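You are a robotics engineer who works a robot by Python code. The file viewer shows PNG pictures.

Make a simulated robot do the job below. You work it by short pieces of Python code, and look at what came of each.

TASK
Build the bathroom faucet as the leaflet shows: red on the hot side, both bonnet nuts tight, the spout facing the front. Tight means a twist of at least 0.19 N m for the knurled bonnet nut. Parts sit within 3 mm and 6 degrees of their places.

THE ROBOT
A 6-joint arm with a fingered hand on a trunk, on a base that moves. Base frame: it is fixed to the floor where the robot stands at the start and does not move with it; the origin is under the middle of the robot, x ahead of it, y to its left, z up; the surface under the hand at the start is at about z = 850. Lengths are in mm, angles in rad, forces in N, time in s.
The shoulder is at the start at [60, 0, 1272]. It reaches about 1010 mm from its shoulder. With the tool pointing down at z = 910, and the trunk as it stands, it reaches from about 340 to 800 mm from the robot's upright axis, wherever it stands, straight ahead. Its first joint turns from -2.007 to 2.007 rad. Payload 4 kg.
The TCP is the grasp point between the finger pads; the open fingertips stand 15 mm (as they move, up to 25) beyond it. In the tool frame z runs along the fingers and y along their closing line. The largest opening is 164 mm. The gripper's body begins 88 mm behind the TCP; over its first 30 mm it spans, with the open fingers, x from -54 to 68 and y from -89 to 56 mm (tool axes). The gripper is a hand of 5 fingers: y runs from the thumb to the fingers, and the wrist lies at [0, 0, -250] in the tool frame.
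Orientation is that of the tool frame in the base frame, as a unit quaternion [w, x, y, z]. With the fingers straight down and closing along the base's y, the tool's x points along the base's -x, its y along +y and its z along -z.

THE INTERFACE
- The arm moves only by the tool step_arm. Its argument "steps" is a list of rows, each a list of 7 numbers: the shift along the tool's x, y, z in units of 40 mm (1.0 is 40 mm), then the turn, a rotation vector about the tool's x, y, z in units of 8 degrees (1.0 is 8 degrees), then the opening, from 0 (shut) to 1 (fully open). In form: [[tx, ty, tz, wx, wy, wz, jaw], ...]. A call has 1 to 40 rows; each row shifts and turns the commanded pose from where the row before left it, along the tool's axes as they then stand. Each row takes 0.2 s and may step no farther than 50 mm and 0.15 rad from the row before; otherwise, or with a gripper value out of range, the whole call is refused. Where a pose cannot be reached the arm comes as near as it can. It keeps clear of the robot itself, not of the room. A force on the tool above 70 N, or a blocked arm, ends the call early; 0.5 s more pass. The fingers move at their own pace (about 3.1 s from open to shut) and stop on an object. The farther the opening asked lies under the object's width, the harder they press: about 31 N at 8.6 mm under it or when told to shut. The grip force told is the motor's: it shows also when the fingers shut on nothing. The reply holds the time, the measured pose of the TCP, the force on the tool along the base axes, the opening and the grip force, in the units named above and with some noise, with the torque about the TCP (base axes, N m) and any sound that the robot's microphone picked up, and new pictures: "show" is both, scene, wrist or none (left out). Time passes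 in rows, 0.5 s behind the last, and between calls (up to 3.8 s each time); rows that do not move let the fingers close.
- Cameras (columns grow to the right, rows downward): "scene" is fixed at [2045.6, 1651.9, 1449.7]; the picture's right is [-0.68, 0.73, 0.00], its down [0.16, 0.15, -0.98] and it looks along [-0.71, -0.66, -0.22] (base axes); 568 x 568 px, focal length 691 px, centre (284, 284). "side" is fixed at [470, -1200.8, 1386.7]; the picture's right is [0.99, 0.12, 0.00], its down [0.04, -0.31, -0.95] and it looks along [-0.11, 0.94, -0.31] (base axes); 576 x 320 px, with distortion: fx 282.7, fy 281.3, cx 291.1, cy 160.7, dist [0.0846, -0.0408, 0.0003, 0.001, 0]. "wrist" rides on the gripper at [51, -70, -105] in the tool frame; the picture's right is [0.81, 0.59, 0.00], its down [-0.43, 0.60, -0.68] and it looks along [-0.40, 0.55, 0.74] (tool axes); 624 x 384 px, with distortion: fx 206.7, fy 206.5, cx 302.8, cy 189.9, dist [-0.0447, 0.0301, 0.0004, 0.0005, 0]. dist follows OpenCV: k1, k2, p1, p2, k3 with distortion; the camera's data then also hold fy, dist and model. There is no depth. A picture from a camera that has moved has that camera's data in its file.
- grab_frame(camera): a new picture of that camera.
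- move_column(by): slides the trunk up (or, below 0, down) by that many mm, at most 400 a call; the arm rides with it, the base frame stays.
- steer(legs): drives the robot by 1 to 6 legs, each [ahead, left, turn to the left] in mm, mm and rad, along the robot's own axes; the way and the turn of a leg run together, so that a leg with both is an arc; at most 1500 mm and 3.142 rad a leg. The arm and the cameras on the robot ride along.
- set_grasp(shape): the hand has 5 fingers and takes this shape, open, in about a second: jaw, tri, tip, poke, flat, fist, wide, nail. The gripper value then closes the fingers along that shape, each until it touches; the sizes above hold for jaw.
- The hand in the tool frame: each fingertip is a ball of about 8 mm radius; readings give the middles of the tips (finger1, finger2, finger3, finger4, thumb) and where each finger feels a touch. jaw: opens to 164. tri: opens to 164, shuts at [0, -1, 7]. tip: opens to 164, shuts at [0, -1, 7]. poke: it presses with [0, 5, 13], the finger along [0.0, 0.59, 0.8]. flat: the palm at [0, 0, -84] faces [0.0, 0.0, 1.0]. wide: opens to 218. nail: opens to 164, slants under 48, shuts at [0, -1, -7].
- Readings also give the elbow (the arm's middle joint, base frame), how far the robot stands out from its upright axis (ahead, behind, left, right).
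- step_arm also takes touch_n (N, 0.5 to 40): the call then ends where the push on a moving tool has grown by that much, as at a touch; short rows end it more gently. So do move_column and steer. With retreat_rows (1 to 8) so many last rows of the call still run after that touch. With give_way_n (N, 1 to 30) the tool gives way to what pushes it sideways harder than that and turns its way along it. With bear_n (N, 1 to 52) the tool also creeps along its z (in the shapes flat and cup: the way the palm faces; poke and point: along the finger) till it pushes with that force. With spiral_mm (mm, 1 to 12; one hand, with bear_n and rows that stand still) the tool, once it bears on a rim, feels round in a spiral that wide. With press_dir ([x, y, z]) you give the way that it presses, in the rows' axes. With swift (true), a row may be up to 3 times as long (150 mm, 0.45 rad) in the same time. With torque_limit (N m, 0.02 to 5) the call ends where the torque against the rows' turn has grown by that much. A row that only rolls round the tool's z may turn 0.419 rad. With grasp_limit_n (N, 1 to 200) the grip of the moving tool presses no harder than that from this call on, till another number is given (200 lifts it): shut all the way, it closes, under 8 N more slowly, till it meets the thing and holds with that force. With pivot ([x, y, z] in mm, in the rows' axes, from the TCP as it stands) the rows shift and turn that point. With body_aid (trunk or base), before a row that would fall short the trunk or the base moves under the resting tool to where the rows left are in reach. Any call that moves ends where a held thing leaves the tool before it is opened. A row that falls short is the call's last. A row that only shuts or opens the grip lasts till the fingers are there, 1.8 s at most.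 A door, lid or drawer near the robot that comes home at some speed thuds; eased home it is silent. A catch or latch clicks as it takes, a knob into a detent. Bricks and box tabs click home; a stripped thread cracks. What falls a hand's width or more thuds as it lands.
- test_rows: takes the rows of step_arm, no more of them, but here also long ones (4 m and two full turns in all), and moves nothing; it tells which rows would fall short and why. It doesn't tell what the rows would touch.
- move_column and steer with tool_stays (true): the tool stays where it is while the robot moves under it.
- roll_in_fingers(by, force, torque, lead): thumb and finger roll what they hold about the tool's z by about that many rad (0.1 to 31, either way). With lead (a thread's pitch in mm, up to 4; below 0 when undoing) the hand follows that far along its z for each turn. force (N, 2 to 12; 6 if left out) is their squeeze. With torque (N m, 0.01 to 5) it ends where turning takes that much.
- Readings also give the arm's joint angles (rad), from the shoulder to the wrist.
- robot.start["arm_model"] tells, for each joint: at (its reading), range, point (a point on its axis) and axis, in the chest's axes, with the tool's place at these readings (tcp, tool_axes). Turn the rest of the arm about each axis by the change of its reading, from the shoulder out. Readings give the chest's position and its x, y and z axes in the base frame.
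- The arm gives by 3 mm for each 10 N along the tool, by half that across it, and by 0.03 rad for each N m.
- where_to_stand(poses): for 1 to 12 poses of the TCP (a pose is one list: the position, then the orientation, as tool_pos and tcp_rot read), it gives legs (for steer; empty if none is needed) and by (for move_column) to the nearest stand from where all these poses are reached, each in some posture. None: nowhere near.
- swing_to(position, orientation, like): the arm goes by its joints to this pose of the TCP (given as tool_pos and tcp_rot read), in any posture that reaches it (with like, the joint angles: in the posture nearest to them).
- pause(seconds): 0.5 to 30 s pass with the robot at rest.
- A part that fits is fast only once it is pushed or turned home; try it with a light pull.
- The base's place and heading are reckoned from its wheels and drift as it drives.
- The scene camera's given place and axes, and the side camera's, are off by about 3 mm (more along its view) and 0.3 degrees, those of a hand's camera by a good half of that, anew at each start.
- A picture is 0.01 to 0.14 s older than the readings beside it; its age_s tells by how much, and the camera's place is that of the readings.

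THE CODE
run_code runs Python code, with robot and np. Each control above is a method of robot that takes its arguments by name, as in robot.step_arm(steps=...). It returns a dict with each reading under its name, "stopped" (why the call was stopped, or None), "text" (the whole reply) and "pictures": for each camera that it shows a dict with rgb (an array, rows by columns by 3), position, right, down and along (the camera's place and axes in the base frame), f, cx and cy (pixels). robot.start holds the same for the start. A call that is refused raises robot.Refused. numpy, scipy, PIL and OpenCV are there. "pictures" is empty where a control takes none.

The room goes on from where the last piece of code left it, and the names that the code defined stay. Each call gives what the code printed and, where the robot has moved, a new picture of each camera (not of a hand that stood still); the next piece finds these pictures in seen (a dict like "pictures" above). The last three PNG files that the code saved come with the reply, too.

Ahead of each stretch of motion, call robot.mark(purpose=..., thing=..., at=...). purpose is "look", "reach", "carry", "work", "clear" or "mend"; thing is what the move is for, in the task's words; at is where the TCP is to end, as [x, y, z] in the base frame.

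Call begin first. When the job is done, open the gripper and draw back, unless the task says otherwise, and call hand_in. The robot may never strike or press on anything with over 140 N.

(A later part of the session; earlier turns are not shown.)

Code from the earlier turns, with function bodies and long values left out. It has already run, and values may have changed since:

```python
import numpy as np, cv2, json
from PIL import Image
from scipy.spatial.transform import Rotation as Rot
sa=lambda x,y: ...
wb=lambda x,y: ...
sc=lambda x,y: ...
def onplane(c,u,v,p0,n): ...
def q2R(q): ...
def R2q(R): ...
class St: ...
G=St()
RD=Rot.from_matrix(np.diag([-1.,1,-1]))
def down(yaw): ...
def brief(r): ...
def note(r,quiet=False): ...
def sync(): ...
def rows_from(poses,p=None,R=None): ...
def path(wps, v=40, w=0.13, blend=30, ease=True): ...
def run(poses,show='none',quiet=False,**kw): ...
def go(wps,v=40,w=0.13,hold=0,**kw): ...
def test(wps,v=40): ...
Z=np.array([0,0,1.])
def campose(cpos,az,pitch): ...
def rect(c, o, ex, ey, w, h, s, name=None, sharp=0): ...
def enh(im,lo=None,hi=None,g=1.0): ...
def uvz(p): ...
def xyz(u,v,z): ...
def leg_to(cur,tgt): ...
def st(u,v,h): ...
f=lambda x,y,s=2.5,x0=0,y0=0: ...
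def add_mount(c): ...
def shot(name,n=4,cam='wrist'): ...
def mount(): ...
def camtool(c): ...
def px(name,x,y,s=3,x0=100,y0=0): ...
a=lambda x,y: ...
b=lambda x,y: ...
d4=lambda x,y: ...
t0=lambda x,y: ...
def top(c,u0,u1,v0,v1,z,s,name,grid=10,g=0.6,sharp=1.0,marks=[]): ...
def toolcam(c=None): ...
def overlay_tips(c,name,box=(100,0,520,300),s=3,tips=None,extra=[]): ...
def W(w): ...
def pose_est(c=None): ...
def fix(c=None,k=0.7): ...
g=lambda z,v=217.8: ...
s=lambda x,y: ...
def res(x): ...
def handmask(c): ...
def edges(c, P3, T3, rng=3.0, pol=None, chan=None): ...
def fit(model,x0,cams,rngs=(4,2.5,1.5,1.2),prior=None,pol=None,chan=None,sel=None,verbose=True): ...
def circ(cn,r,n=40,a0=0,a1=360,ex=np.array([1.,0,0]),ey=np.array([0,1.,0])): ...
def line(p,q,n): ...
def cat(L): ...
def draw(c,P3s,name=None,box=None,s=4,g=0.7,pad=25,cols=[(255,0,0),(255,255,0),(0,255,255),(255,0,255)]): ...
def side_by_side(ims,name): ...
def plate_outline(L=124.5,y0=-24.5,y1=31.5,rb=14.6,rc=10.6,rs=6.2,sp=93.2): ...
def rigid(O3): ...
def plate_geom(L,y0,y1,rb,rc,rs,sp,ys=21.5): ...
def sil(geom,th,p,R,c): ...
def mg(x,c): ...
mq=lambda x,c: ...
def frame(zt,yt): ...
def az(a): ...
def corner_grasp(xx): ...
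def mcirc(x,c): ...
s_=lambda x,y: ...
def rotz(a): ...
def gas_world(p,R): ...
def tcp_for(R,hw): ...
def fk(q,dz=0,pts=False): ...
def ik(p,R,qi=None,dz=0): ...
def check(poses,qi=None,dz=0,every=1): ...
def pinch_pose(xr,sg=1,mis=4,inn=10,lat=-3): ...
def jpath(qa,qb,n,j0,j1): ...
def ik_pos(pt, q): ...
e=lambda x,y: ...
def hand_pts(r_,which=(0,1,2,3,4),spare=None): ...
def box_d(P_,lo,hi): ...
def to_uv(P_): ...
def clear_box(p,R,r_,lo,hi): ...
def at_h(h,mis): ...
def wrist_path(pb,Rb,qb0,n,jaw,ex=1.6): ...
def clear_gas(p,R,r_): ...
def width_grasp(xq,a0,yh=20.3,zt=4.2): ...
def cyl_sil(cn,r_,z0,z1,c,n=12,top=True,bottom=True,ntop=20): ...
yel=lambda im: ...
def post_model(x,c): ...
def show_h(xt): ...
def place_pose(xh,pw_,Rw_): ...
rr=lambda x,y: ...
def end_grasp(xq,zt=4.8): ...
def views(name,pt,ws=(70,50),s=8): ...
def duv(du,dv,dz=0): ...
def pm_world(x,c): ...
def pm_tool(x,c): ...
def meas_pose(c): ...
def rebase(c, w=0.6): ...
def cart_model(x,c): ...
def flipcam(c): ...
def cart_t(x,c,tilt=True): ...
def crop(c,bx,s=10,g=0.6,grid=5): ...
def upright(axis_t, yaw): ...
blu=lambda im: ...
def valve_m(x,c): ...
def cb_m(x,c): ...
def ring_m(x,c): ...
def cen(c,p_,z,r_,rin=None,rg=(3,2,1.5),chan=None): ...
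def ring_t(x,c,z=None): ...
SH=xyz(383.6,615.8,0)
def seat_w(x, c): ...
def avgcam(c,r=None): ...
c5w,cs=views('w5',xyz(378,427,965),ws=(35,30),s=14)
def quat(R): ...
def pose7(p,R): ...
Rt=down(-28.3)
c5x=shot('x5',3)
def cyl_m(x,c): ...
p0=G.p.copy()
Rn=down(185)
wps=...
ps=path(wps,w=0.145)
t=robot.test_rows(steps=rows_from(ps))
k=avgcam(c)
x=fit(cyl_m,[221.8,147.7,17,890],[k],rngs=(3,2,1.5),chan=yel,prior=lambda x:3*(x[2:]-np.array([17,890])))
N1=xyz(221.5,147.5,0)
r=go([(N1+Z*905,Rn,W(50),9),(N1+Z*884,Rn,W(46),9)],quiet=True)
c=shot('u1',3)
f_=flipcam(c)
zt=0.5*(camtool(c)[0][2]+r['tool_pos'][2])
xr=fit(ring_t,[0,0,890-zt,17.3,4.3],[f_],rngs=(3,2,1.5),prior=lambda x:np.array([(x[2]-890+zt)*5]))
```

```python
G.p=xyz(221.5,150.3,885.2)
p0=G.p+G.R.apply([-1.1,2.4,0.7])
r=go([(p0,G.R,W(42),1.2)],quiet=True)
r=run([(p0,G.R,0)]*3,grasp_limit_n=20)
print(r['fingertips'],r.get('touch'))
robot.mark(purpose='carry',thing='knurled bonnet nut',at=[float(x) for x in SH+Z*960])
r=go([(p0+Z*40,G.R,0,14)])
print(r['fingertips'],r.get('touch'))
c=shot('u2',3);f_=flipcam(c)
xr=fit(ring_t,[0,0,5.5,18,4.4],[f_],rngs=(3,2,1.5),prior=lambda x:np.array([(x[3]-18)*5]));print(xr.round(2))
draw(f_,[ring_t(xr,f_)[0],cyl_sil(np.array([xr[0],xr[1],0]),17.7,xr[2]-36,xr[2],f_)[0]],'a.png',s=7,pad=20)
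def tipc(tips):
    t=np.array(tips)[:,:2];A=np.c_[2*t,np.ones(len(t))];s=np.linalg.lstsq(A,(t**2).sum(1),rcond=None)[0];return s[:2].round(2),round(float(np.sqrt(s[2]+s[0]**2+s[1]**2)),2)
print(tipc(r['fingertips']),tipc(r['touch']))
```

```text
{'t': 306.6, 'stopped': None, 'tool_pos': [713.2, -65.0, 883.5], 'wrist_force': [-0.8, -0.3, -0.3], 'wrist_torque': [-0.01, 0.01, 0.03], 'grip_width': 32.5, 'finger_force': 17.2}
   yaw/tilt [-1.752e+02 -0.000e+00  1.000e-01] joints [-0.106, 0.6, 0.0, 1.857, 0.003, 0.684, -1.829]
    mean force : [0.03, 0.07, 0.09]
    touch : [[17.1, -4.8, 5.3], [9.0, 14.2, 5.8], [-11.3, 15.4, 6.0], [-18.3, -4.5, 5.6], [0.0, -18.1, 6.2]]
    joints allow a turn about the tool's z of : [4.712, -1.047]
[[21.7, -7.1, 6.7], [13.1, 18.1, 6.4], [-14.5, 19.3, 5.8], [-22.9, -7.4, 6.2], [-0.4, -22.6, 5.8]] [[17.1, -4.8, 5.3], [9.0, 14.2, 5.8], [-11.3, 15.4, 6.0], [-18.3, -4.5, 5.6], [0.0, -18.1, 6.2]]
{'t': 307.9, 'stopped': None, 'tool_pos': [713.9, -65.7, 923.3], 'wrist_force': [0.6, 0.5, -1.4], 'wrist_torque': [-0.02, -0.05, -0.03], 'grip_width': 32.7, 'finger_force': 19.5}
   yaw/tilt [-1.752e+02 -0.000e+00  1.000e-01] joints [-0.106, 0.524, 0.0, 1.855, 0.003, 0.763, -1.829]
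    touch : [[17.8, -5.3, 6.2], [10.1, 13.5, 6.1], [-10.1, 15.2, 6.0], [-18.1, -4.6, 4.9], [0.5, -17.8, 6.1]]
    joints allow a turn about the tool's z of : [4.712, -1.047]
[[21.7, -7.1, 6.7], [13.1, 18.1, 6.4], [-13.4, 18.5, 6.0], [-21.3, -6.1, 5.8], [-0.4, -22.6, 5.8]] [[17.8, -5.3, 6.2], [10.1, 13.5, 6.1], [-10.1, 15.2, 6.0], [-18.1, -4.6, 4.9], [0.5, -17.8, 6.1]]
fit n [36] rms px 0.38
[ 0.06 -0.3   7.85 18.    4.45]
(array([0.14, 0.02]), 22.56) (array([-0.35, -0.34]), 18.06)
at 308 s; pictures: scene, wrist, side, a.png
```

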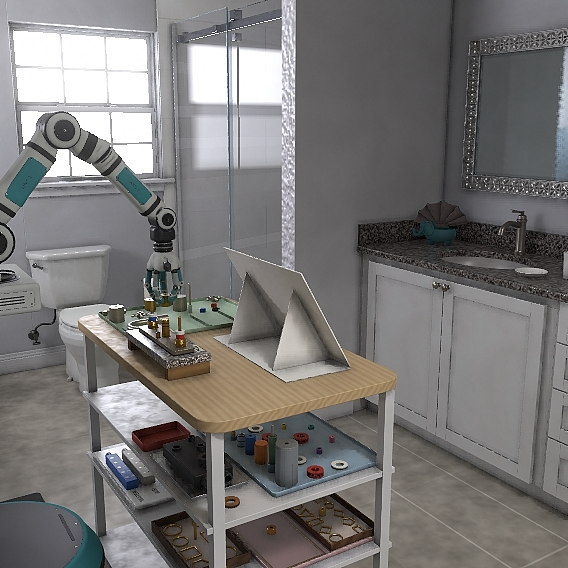

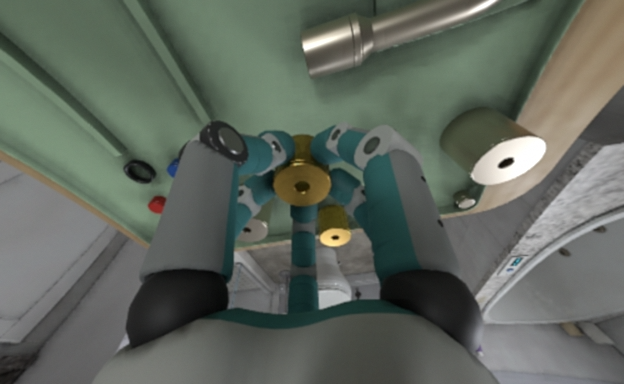

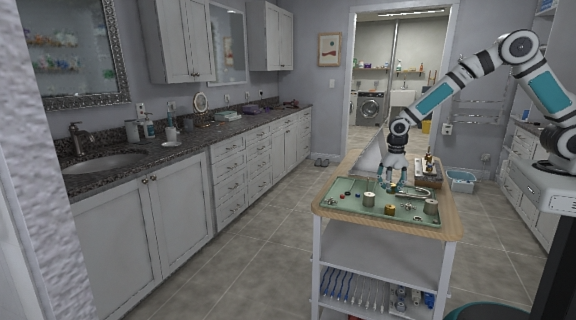

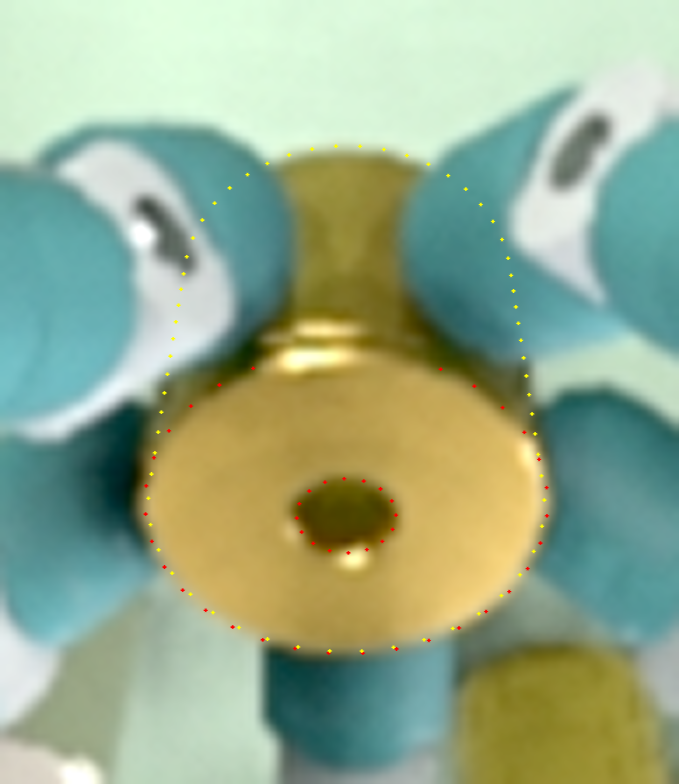

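```python
Rt=down(186)
SH=xyz(383.7,616.0,0)
wps=[(xyz(232,175,975),Rn,0,25),(xyz(305,380,1040),Rt,0,45),(SH+duv(-14,-50,1042),Rt,0,42),(SH+duv(-2,-8,1036),Rt,0,20),(SH+Z*1028,Rt,0,8),(SH+Z*996,Rt,0,9)]
ps=path(wps);t=robot.test_rows(steps=rows_from(ps));print(len(ps),t['text'][:160])
r=run(ps)
c,cs=views('u3',xyz(378,616,975),ws=(35,30),s=14)
Image.fromarray(crop(c,(260,100,350,215),8)).save('a.png')
print(uvz(camtool(c)[0]),uvz(np.array(r['tool_pos'])),uvz(G.p))
```

```text
21 every row is in reach
fingertips at the last pose, as now bent (base frame): [[1010.0, 356.0, 989.0], [1004.0, 330.0, 989.0], [979.0, 326.0, 989.0], [967.0, 351
{'t': 313.2, 'stopped': None, 'tool_pos': [989.6, 347.1, 996.5], 'wrist_force': [0.3, 0.6, -1.6], 'wrist_torque': [0.02, -0.02, 0.02], 'grip_width': 32.7, 'finger_force': 20.5}
   yaw/tilt [-174.2   -0.     0.2] joints [0.85, 0.487, 0.0, 1.7, 0.0, 0.96, -2.801]
    touch : [[16.3, -4.7, 6.5], [8.8, 13.9, 4.8], [-12.4, 14.4, 5.7], [-18.3, -6.0, 6.9], [-0.3, -18.3, 6.3]]
    joints allow a turn about the tool's z of : [5.76, -0.175]
[386.5 613.8 996.7] [386.3 616.6 996.5] [383.7 616.  996. ]
at 313 s; pictures: scene, wrist, side, b.png, a.png
```

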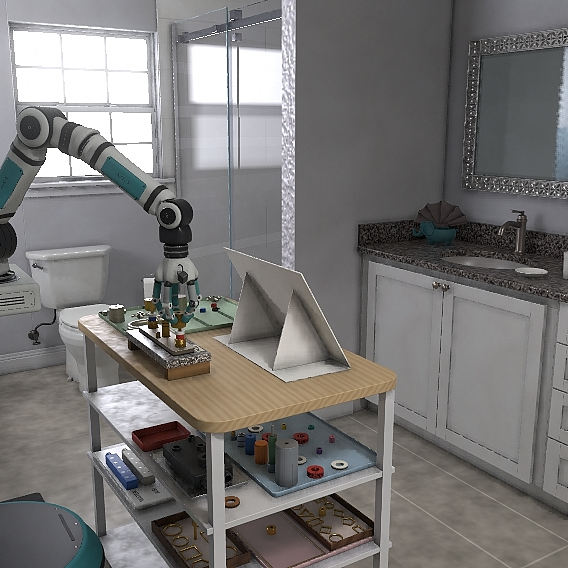

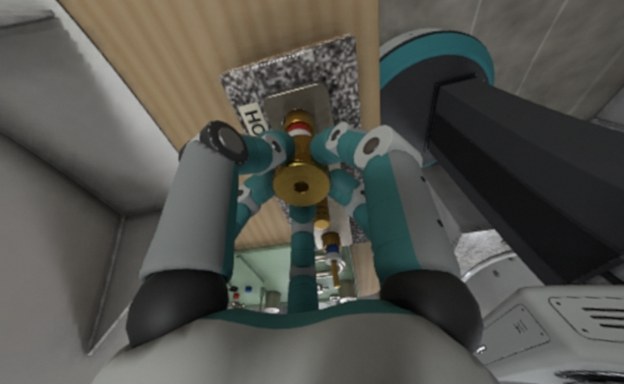

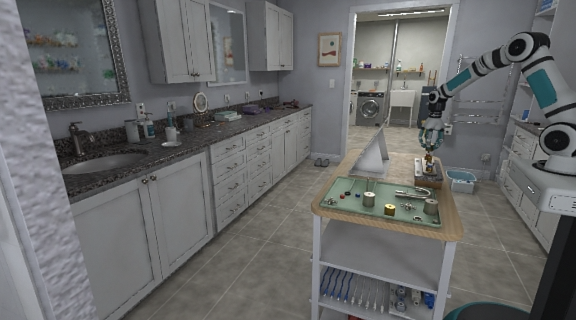

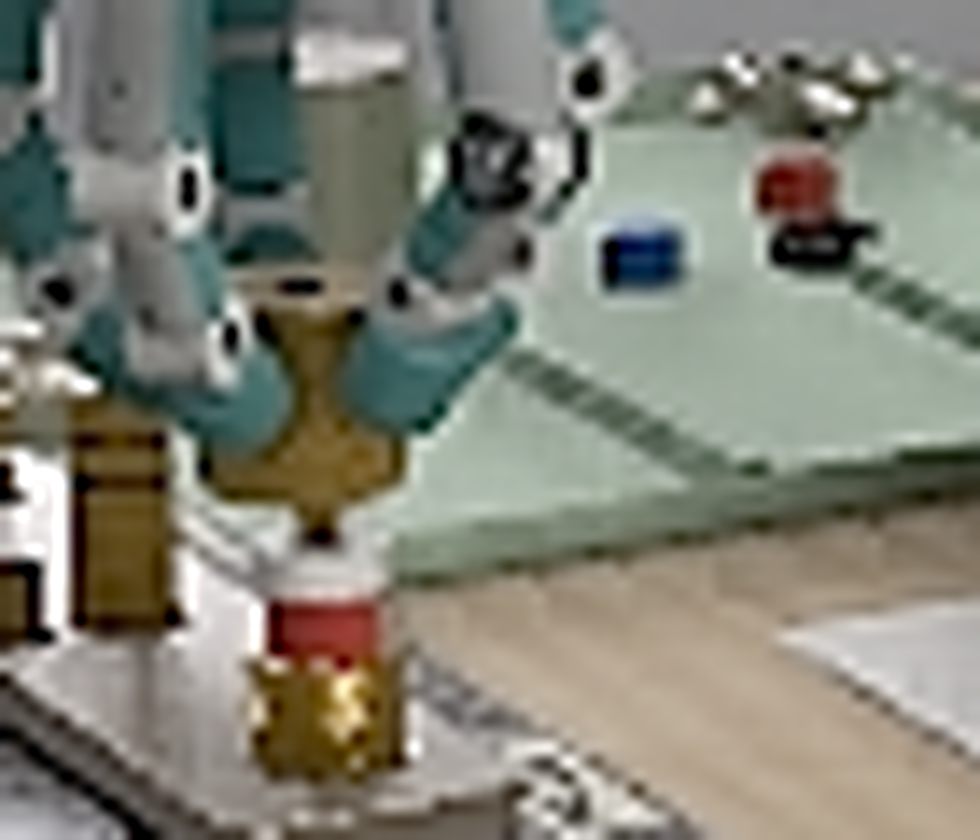

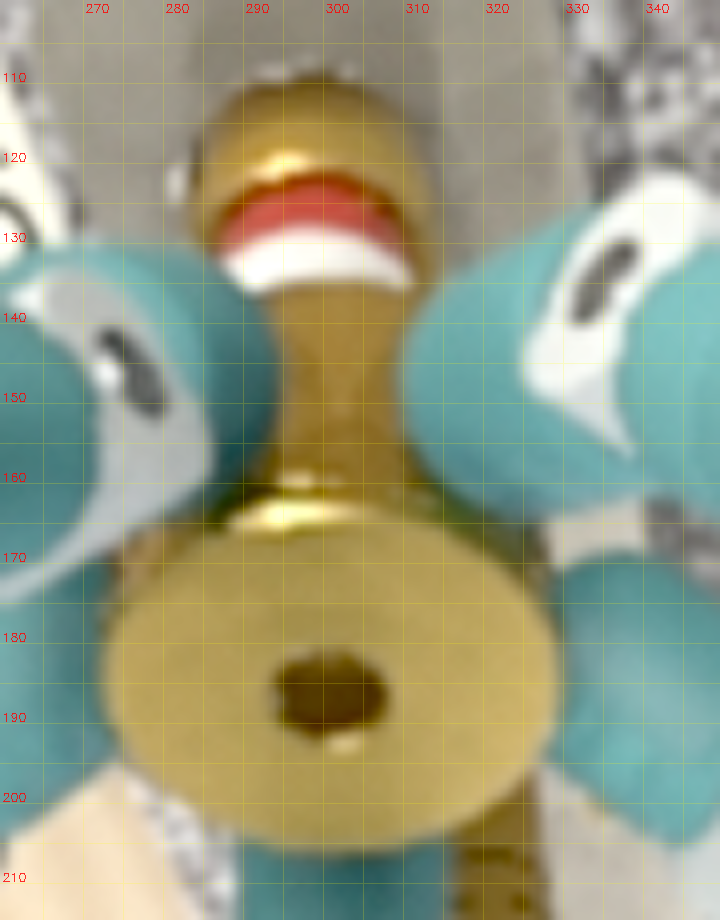

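```python
G.p=xyz(386.2,615.3,996.5)
p0=xyz(384.0,616.0,0)
r=go([(p0+Z*994,G.R,0,1.7),(p0+Z*980,G.R,0,3),(p0+Z*955,G.R,0,4)],touch_n=3)
G.R=Rt
c,cs=views('u4',xyz(378,616,965),ws=(35,30),s=14)
Image.fromarray(crop(c,(260,110,350,230),8)).save('a.png')
print(uvz(camtool(c)[0]),uvz(np.array(r['tool_pos'])),uvz(G.p))
```

```text
{'t': 316.6, 'stopped': "stopped in row 14: the force on the tool changed by as much as was asked; the commanded pose now lies on the row's line, as far along as the tool got", 'tool_pos': [987.2, 348.3, 958.5], 'wrist_force': [0.7, -1.3, -1.0], 'wrist_torque': [0.06, 0.03, 0.04], 'grip_width': 33.3, 'finger_force': 20.4}
   yaw/tilt [-1.742e+02 -0.000e+00  1.000e-01] joints [0.848, 0.55, 0.0, 1.71, 0.0, 0.885, -2.801]
    touch : [[16.9, -4.7, 6.3], [9.4, 13.6, 4.7], [-11.2, 14.7, 5.8], [-18.0, -4.9, 5.8], [0.4, -17.9, 6.3]]
    joints allow a turn about the tool's z of : [5.76, -0.175]
    stopped in row 14 : the force on the tool changed by as much as was asked; the commanded pose now lies on the row's line, as far along as the tool got
[384.1 616.3 957.2] [383.6 617.2 958.5] [383.6 617.2 958.5]
at 317 s; pictures: scene, wrist, side, b.png, a.png
```

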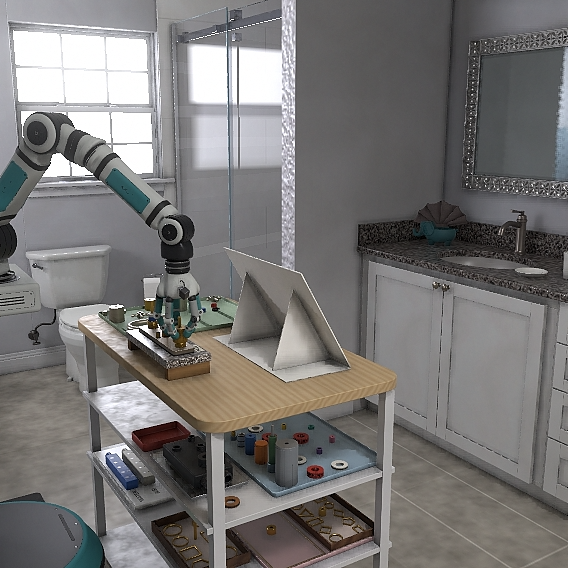

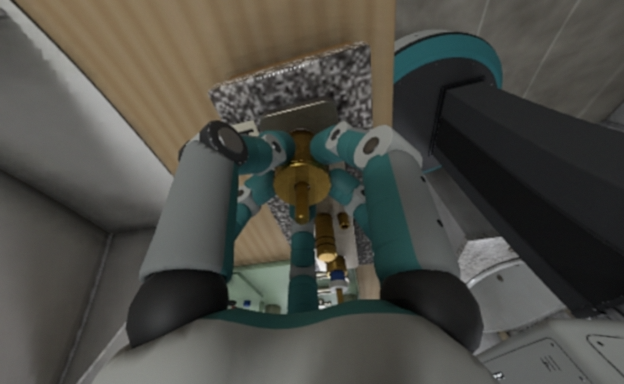

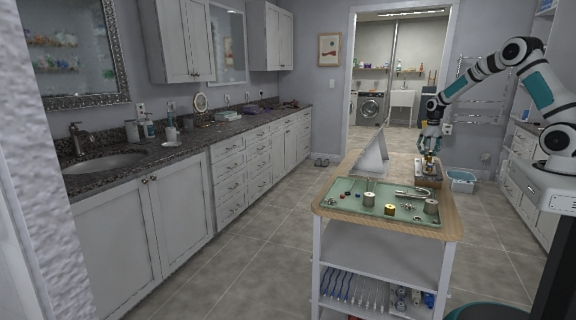

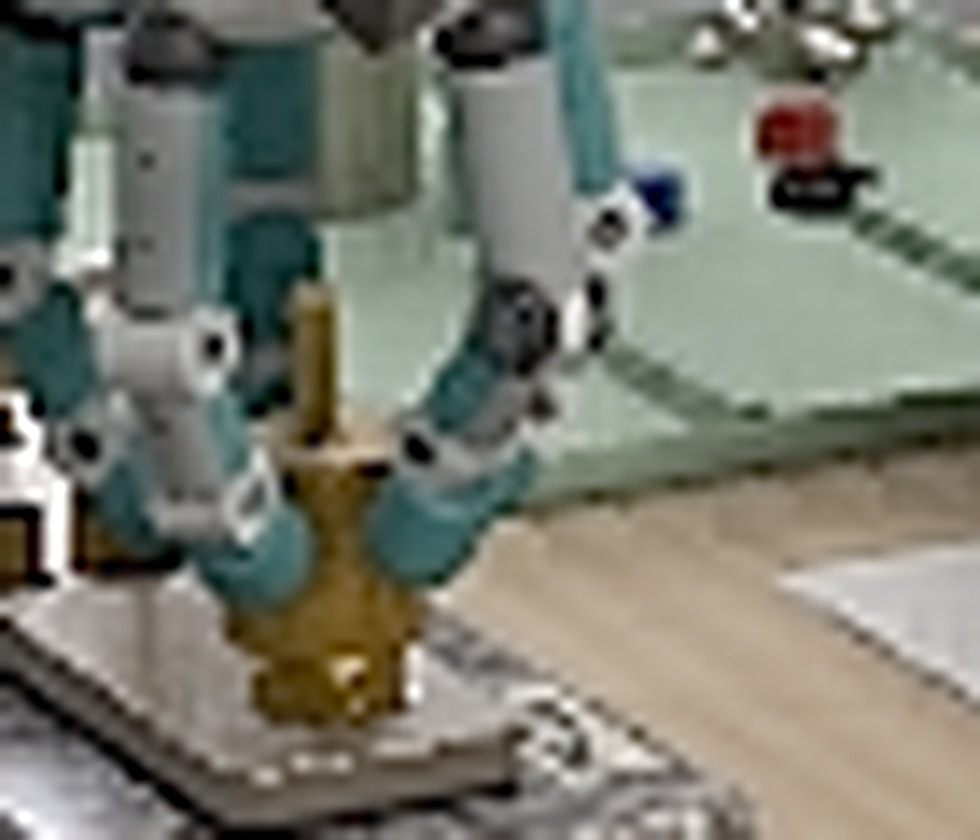

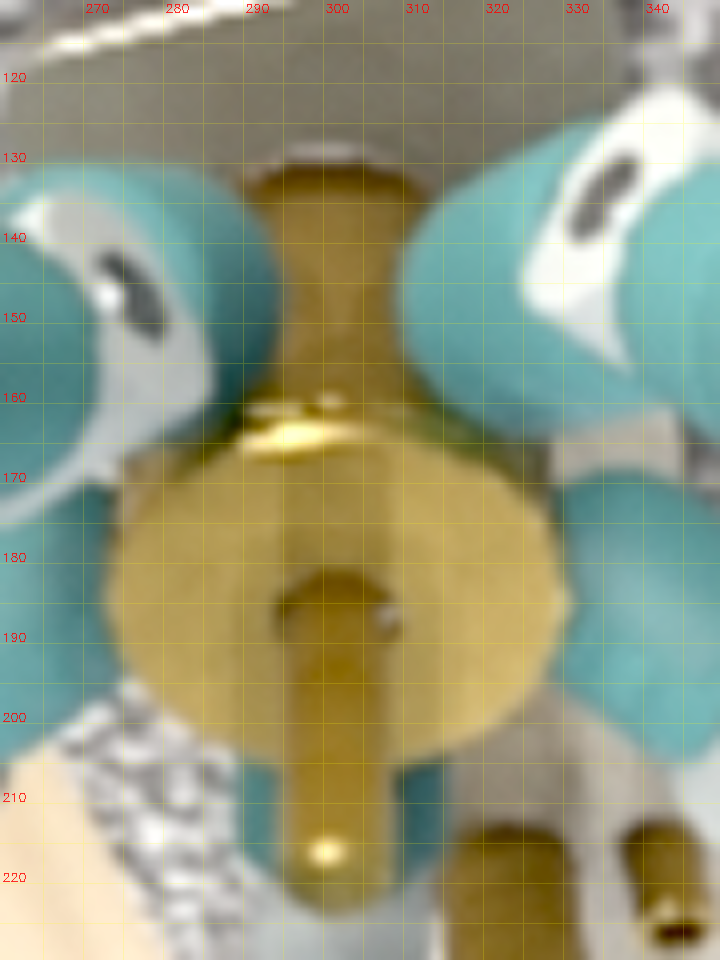

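```python
def turn(ang,step,jaw,**kw):
    # roll about the tool's z (positive = clockwise from above)
    n=int(np.ceil(abs(ang)/step));rows=[[0,0,0,0,0,float(ang/n/np.radians(8)),jaw]]*n
    j0=G.last['joint angles'][6]
    r=note(robot.step_arm(steps=rows,show='none',**kw),True);G.j=jaw
    y=(q2R(r['tcp_rot'])*RD.inv()).as_euler('ZYX',degrees=True)[0]
    if r['stopped']: G.R=down(y)
    else: G.R=G.R*Rot.from_rotvec([0,0,ang])
    G.p=np.array([G.p[0],G.p[1],r['tool_pos'][2]])
    print('t',r['t'],'turned',round(r['joint angles'][6]-j0,2),'j7',r['joint angles'][6],'pos',uvz(np.array(r['tool_pos'])),'F',r['wrist_force'],'T',r['wrist_torque'],'w',r['grip_width'],r['finger_force'],r['stopped'],{k:r[k] for k in r if 'sound' in k or 'hear' in k})
    return r
robot.mark(purpose='work',thing='knurled bonnet nut',at=[float(x) for x in SH+Z*954])
r=turn(5.55,0.3,0,bear_n=4,torque_limit=0.12,grasp_limit_n=10)
print(r['text'])
c,cs=views('u5',xyz(378,616,965),ws=(35,30),s=14)
print(uvz(camtool(c)[0]))
```

```text
t 321.2 turned 5.56 j7 2.759 pos [384.5 617.2 956.2] F [-1.4, 0.9, 3.2] T [0.02, 0.01, 0.05] w 33.6 10.0 None {}
t: 321.2
tool_pos: [988.0, 348.1, 956.2]
tcp_rot: [0.0, 0.916, 0.402, 0.001]
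wrist_force: [-1.4, 0.9, 3.2]
wrist_torque: [0.02, 0.01, 0.05]
grip_width: 33.6
finger_force: 10.0
shape: jaw
fingertips: [[21.6, -6.9, 6.0], [13.5, 19.4, 6.6], [-13.4, 19.7, 6.2], [-22.0, -8.0, 5.8], [-0.1, -24.8, 6.0]]
touch: [[17.1, -4.6, 5.7], [8.9, 15.0, 6.0], [-11.2, 13.7, 5.8], [-17.3, -5.8, 5.6], [-0.3, -18.5, 6.1]]
joint angles: [0.848, 0.55, 0.0, 1.712, -0.002, 0.878, 2.759]
elbow: [1132.7, 41.7, 1434.8]
joints allow a turn about the tool's z of: [0.175, -5.76]
trunk travel left (down, up): [-683.0, 307.0]
robot x, y, heading: [1282.1, -168.7, 2.862]
stands out: [493.0, 312.0, 319.0, 522.0]
chest position: [1282.4, -167.5, 1154.8]
chest axes: [[-0.9612, 0.2758, -0.001], [-0.2758, -0.9612, 0.0006], [-0.0008, 0.0008, 1.0]]
[384.  616.7 957.1]
at 321 s; pictures: scene, wrist, side, a.png, b.png
```

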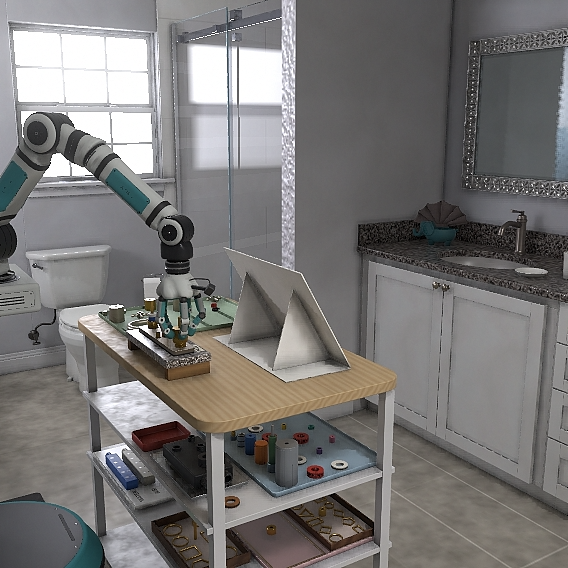

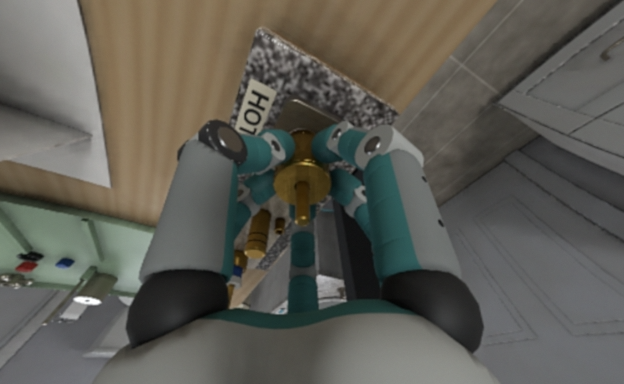

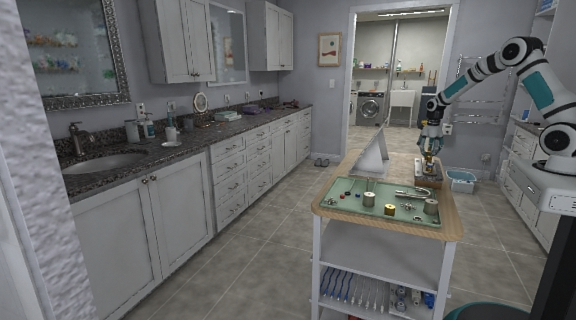

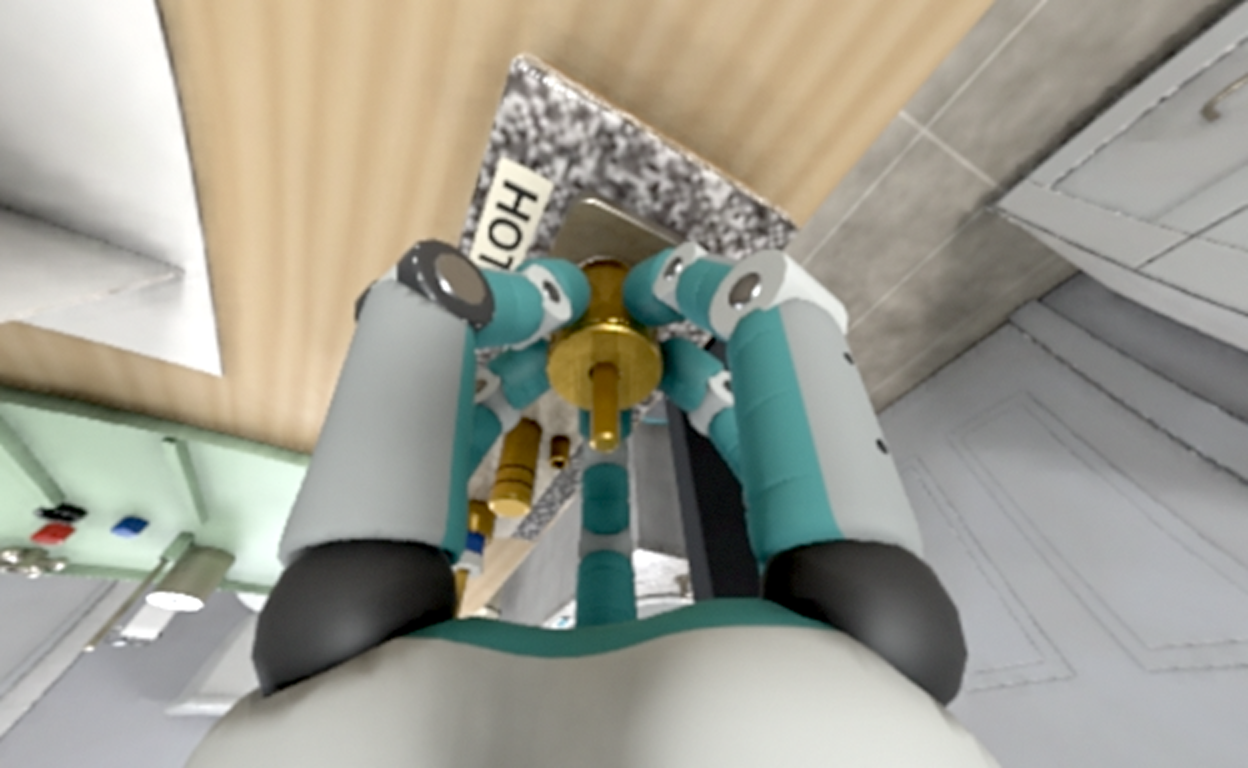

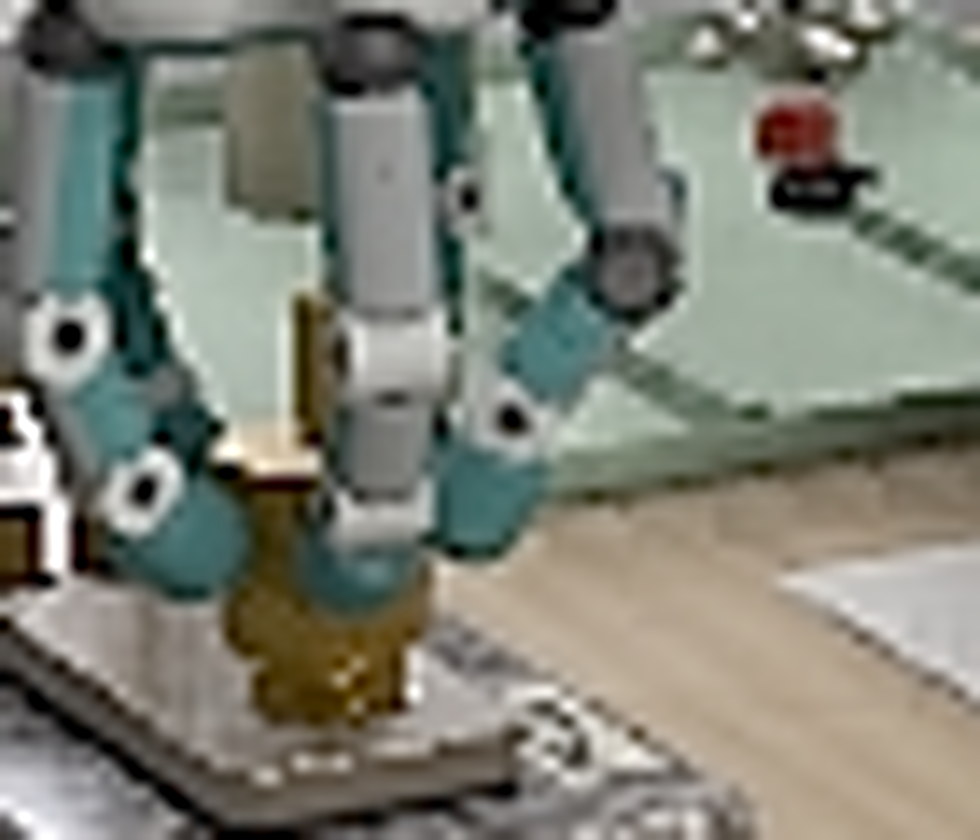

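```python
def rewind(ang,wopen=44,lift=0.8,lim=10):
    n=int(np.ceil(ang/0.41))
    rows=[[0,0,0,0,0,0,W(wopen)]]+[[0,0,-lift/40*(i==0),0,0,float(-ang/n/np.radians(8)),W(wopen)] for i in range(n)]+[[0,0,0,0,0,0,0]]*2
    r=note(robot.step_arm(steps=rows,show='none',grasp_limit_n=lim),True);G.j=0
    G.R=G.R*Rot.from_rotvec([0,0,-ang])
    print('  rewound j7',r['joint angles'][6],uvz(np.array(r['tool_pos'])),'w',r['grip_width'],r['finger_force'],'F',r['wrist_force'],r['stopped'],tipc(r['fingertips']))
    return r
r=rewind(5.55)
r=turn(5.55,0.3,0,bear_n=4,torque_limit=0.12)
c,cs=views('u6',xyz(378,616,965),ws=(35,30),s=14)
print(uvz(camtool(c)[0]))
side_by_side([crop(G.pics[n],(270,120,335,235),6) for n in('u4','u5','u6')],'a.png')
```

```text
rewound j7 -2.789 [383.  617.9 955.1] w 32.2 7.1 F [-1.5, -0.1, -0.4] None (array([-0.49,  0.62]), 23.3)
t 331.4 turned 5.54 j7 2.752 pos [383.9 617.4 953.2] F [-0.9, 0.8, 3.1] T [0.01, 0.05, 0.04] w 32.1 10.0 None {}
[384.4 615.5 953.4]
at 331 s; pictures: scene, wrist, side, b.png, a.png
```

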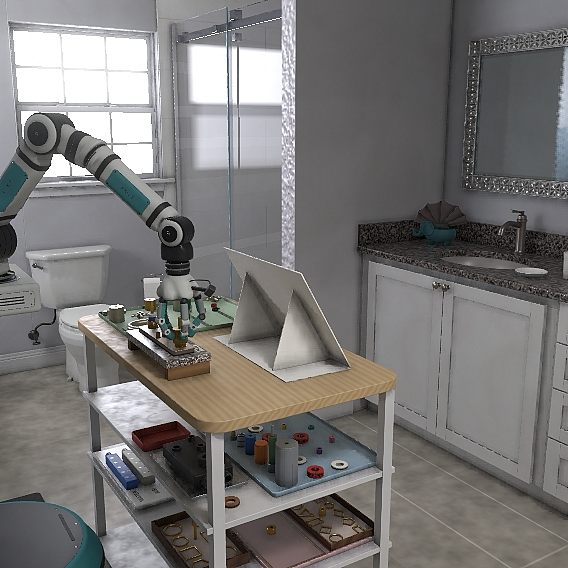

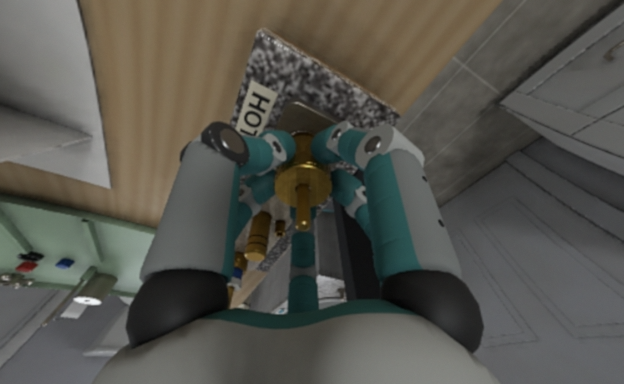

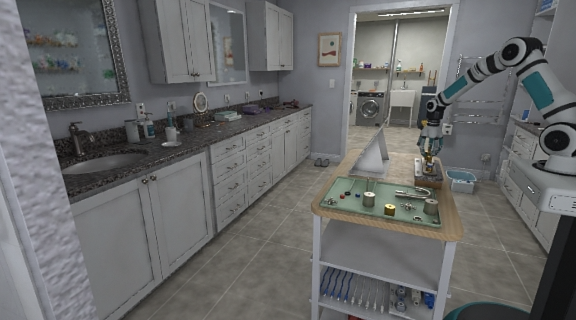

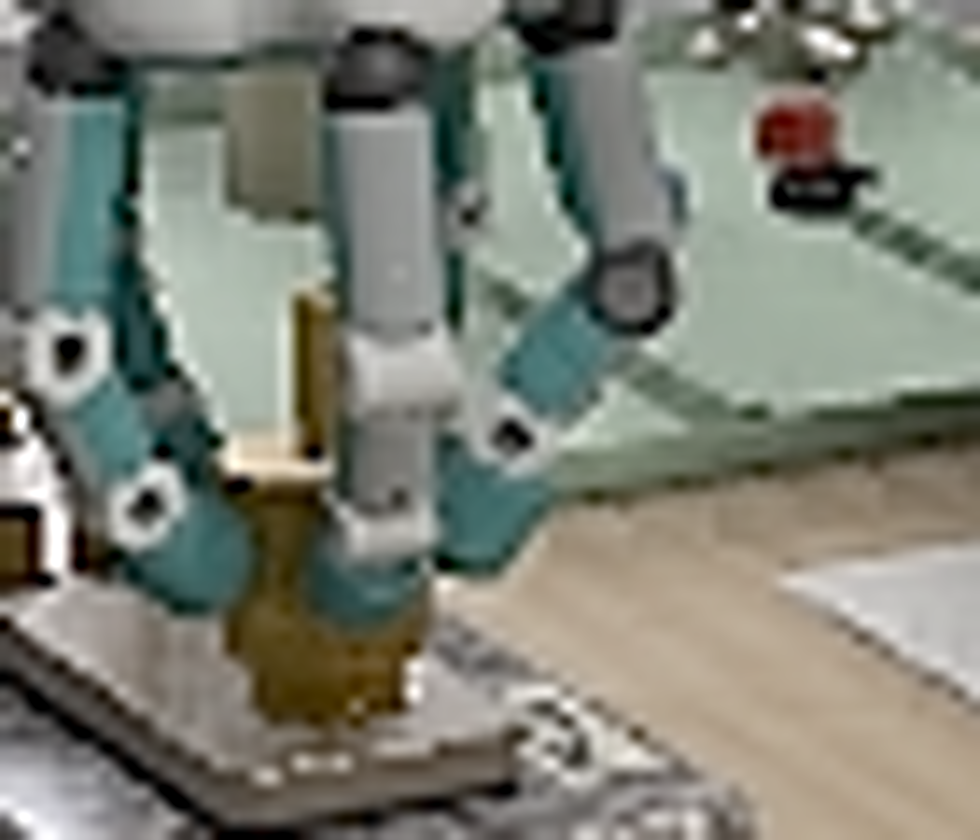

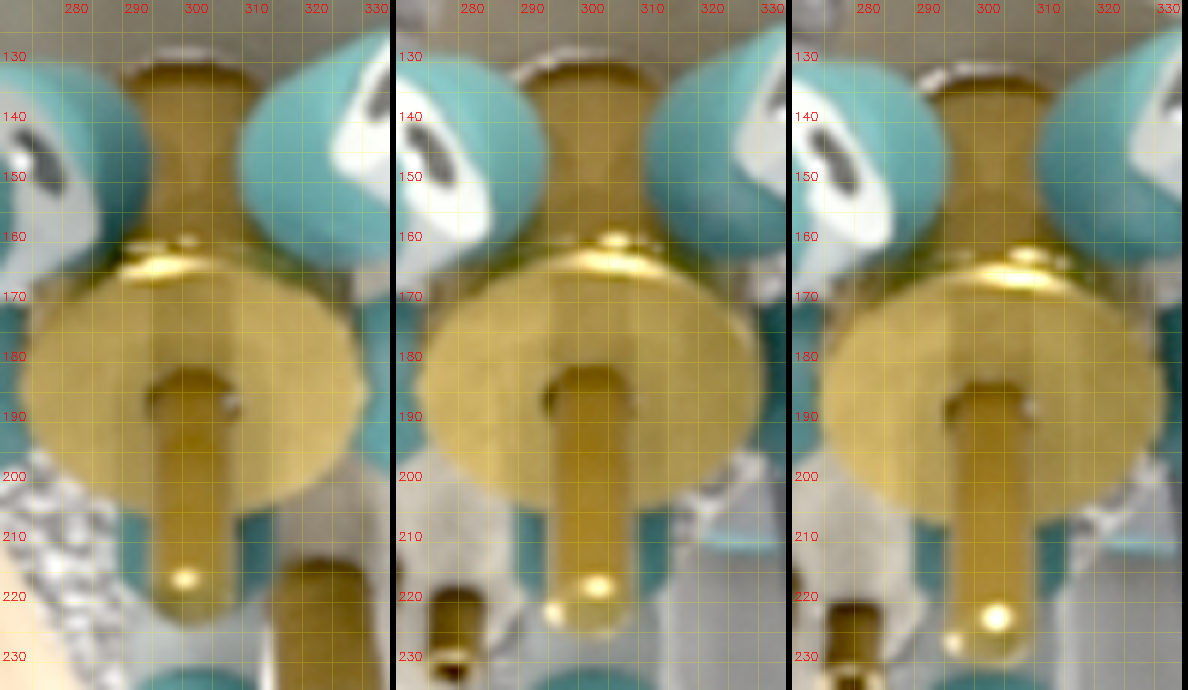

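```python
for i in range(2):
    r=rewind(5.55,lift=1.3)
    if r['stopped']: break
    r=turn(5.55,0.3,0,bear_n=4,torque_limit=0.12)
    shot('u7_%d'%i,2)
    if r['stopped']: break
c,cs=views('u7',xyz(378,616,965),ws=(35,30),s=14)
print(uvz(camtool(c)[0]))
side_by_side([crop(G.pics[n],(270,120,335,240),6) for n in('u6','u7_0','u7')],'a.png')
```

```text
rewound j7 -2.796 [383.6 616.8 953.1] w 30.5 7.3 F [0.2, -1.5, -0.9] None (array([-0.37, -0.44]), 23.86)
t 341.5 turned 5.55 j7 2.752 pos [384.4 617.  951.8] F [1.1, -1.0, 3.1] T [-0.05, 0.02, 0.01] w 32.0 10.5 None {}
  rewound j7 -2.786 [383.2 617.3 949.8] w 33.2 7.3 F [0.2, -0.2, 0.4] None (array([0.31, 0.35]), 23.56)
t 349.3 turned 2.13 j7 -0.654 pos [382.1 615.9 949. ] F [-1.8, -2.0, -0.1] T [0.0, 0.02, 0.08] w 34.3 10.2 stopped in row 9: the torque grew by the amount asked; the commanded pose is now the measured one {}
[383.3 616.7 949. ]
at 349 s; pictures: scene, wrist, side, b.png, a.png
```

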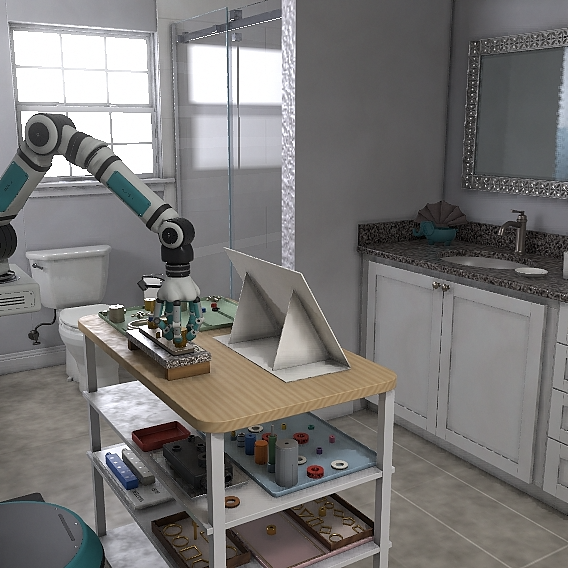

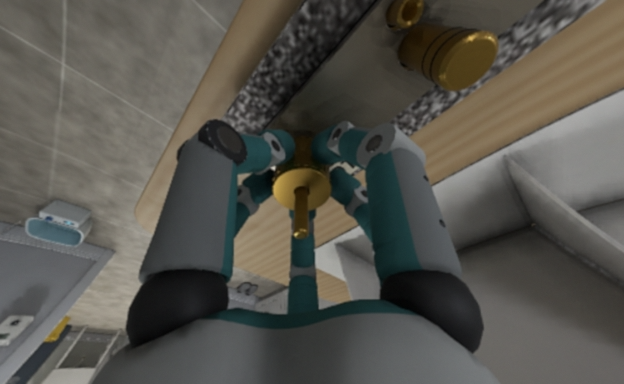

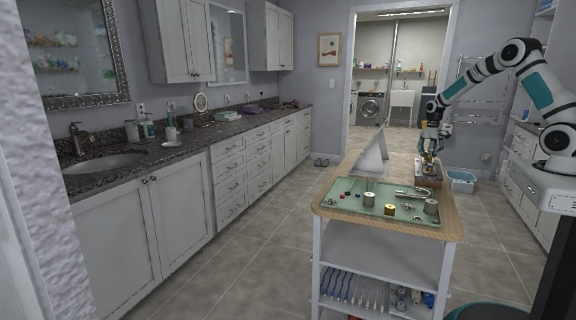

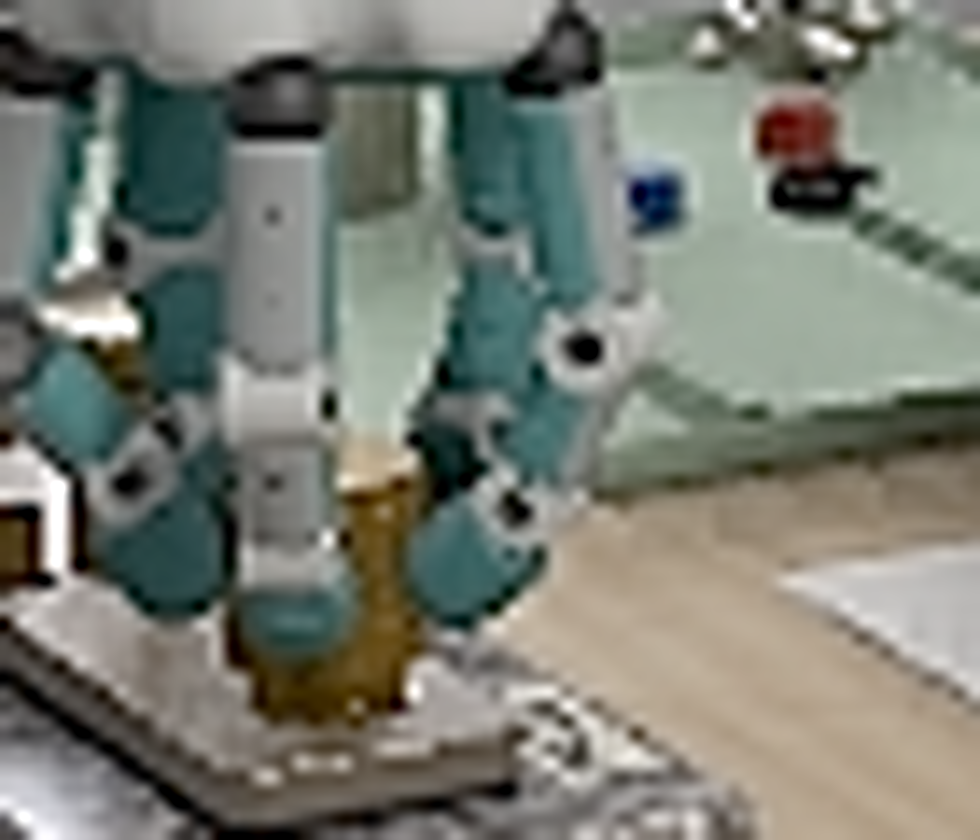

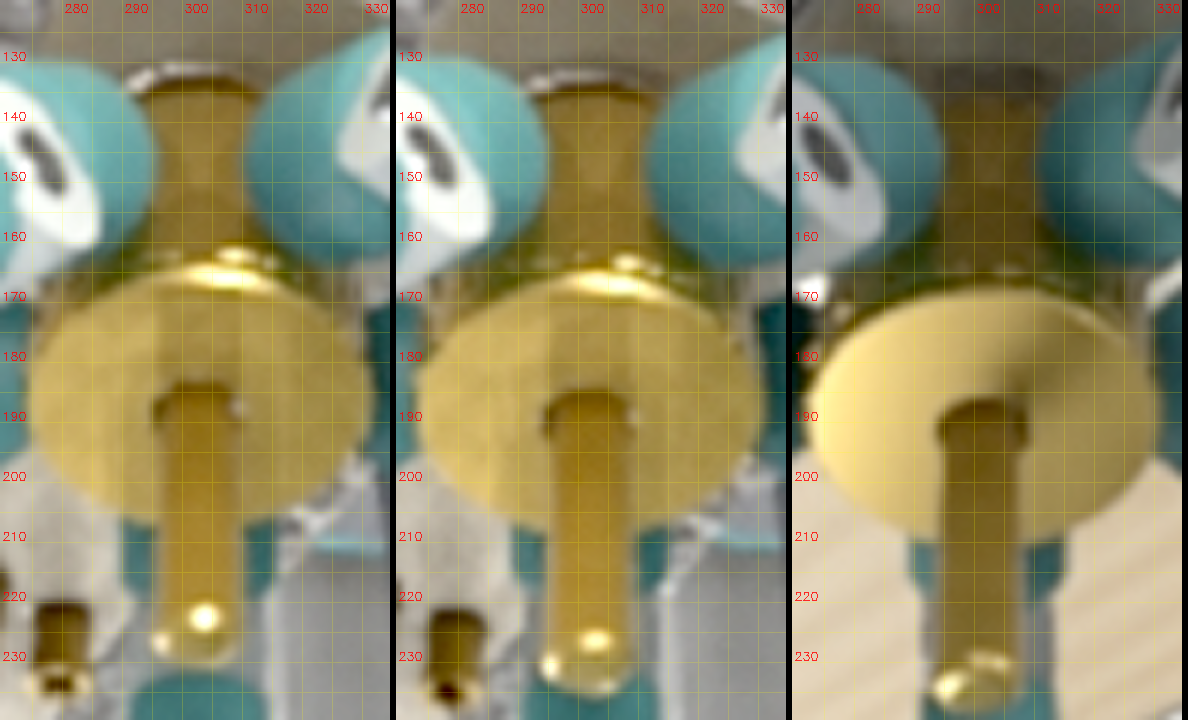

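```python
r=note(robot.step_arm(steps=[[0,0,0,0,0,0,0]]*3,show='none',grasp_limit_n=28),True);print(r['wrist_torque'],r['finger_force'],r['joint angles'][6])
r=turn(0.8,0.04,0,torque_limit=0.22)
print(r['text'])
ts=[robot.grab_frame(camera='side') for _ in range(6)]
print([t.get('wrist_torque') for t in ts])
```

```text
[0.02, 0.02, -0.01] 27.7 -0.651
t 351.6 turned 0.1 j7 -0.55 pos [382.5 615.9 948.6] F [-0.3, -1.8, 1.1] T [-0.01, -0.01, 0.22] w 34.0 28.3 stopped in row 4: the torque grew by the amount asked; the commanded pose is now the measured one {}
t: 351.6
tool_pos: [985.8, 347.3, 948.6]
tcp_rot: [0.0, -0.477, 0.879, 0.001]
wrist_force: [-0.3, -1.8, 1.1]
wrist_torque: [-0.01, -0.01, 0.22]
grip_width: 34.0
finger_force: 28.3
shape: jaw
fingertips: [[19.7, -8.8, 4.9], [13.9, 16.9, 4.7], [-11.9, 20.0, 6.2], [-21.6, -6.8, 5.0], [-0.3, -21.9, 5.0]]
touch: [[15.8, -5.5, 4.6], [10.6, 14.0, 4.8], [-10.2, 15.0, 6.0], [-18.2, -4.6, 4.6], [0.1, -18.1, 6.1]]
joint angles: [0.846, 0.56, 0.0, 1.719, 0.0, 0.859, -0.55]
elbow: [1132.5, 46.8, 1434.8]
joints allow a turn about the tool's z of: [3.491, -2.443]
trunk travel left (down, up): [-683.0, 307.0]
robot x, y, heading: [1282.1, -168.7, 2.862]
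stands out: [493.0, 312.0, 319.0, 476.0]
chest position: [1282.3, -167.4, 1154.7]
chest axes: [[-0.9612, 0.2758, -0.001], [-0.2758, -0.9612, 0.0006], [-0.0008, 0.0009, 1.0]]
stopped in row 4: the torque grew by the amount asked; the commanded pose is now the measured one
[None, None, None, None, None, None]
at 352 s; pictures: scene, wrist, side
```

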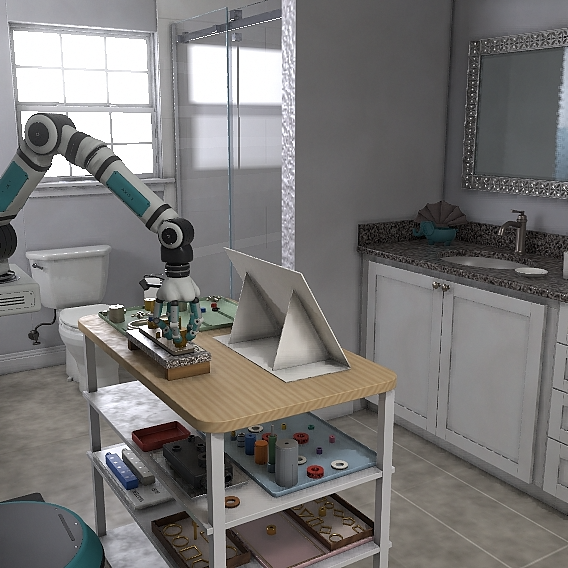

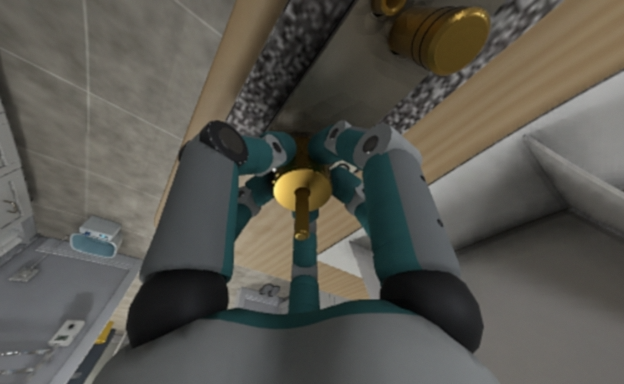

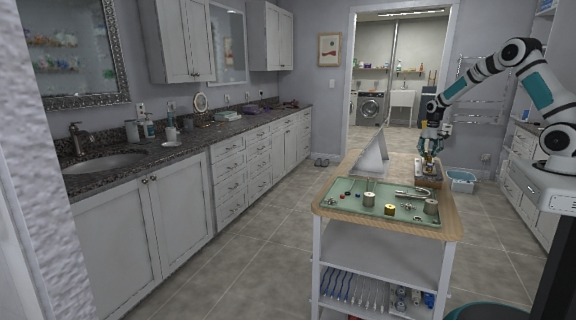

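```python
r=note(robot.step_arm(steps=[[0,0,0,0,0,float(0.015/np.radians(8)),0]]*2,show='none'),True);G.R=G.R*Rot.from_rotvec([0,0,0.03])
print(r['text'])
```

```text
t: 352.4
tool_pos: [985.9, 347.2, 948.6]
tcp_rot: [0.001, -0.464, 0.886, 0.001]
wrist_force: [-1.6, 0.7, 0.3]
wrist_torque: [0.04, 0.04, 0.33]
grip_width: 34.0
finger_force: 28.1
shape: jaw
fingertips: [[19.7, -8.8, 4.9], [13.9, 16.9, 4.7], [-11.9, 20.0, 6.2], [-21.6, -6.8, 5.0], [-0.3, -21.9, 5.0]]
touch: [[16.1, -6.1, 5.6], [11.2, 13.9, 4.7], [-9.7, 15.6, 5.3], [-17.8, -4.6, 4.8], [0.9, -17.7, 5.9]]
joint angles: [0.846, 0.559, 0.0, 1.721, 0.0, 0.857, -0.52]
elbow: [1130.3, 45.9, 1433.7]
joints allow a turn about the tool's z of: [3.491, -2.443]
trunk travel left (down, up): [-683.0, 307.0]
robot x, y, heading: [1282.0, -168.7, 2.862]
stands out: [493.0, 312.0, 319.0, 476.0]
chest position: [1282.1, -167.1, 1154.7]
chest axes: [[-0.9612, 0.2757, -0.0012], [-0.2757, -0.9612, 0.0008], [-0.001, 0.0011, 1.0]]
at 352 s; pictures: scene, wrist, side
```

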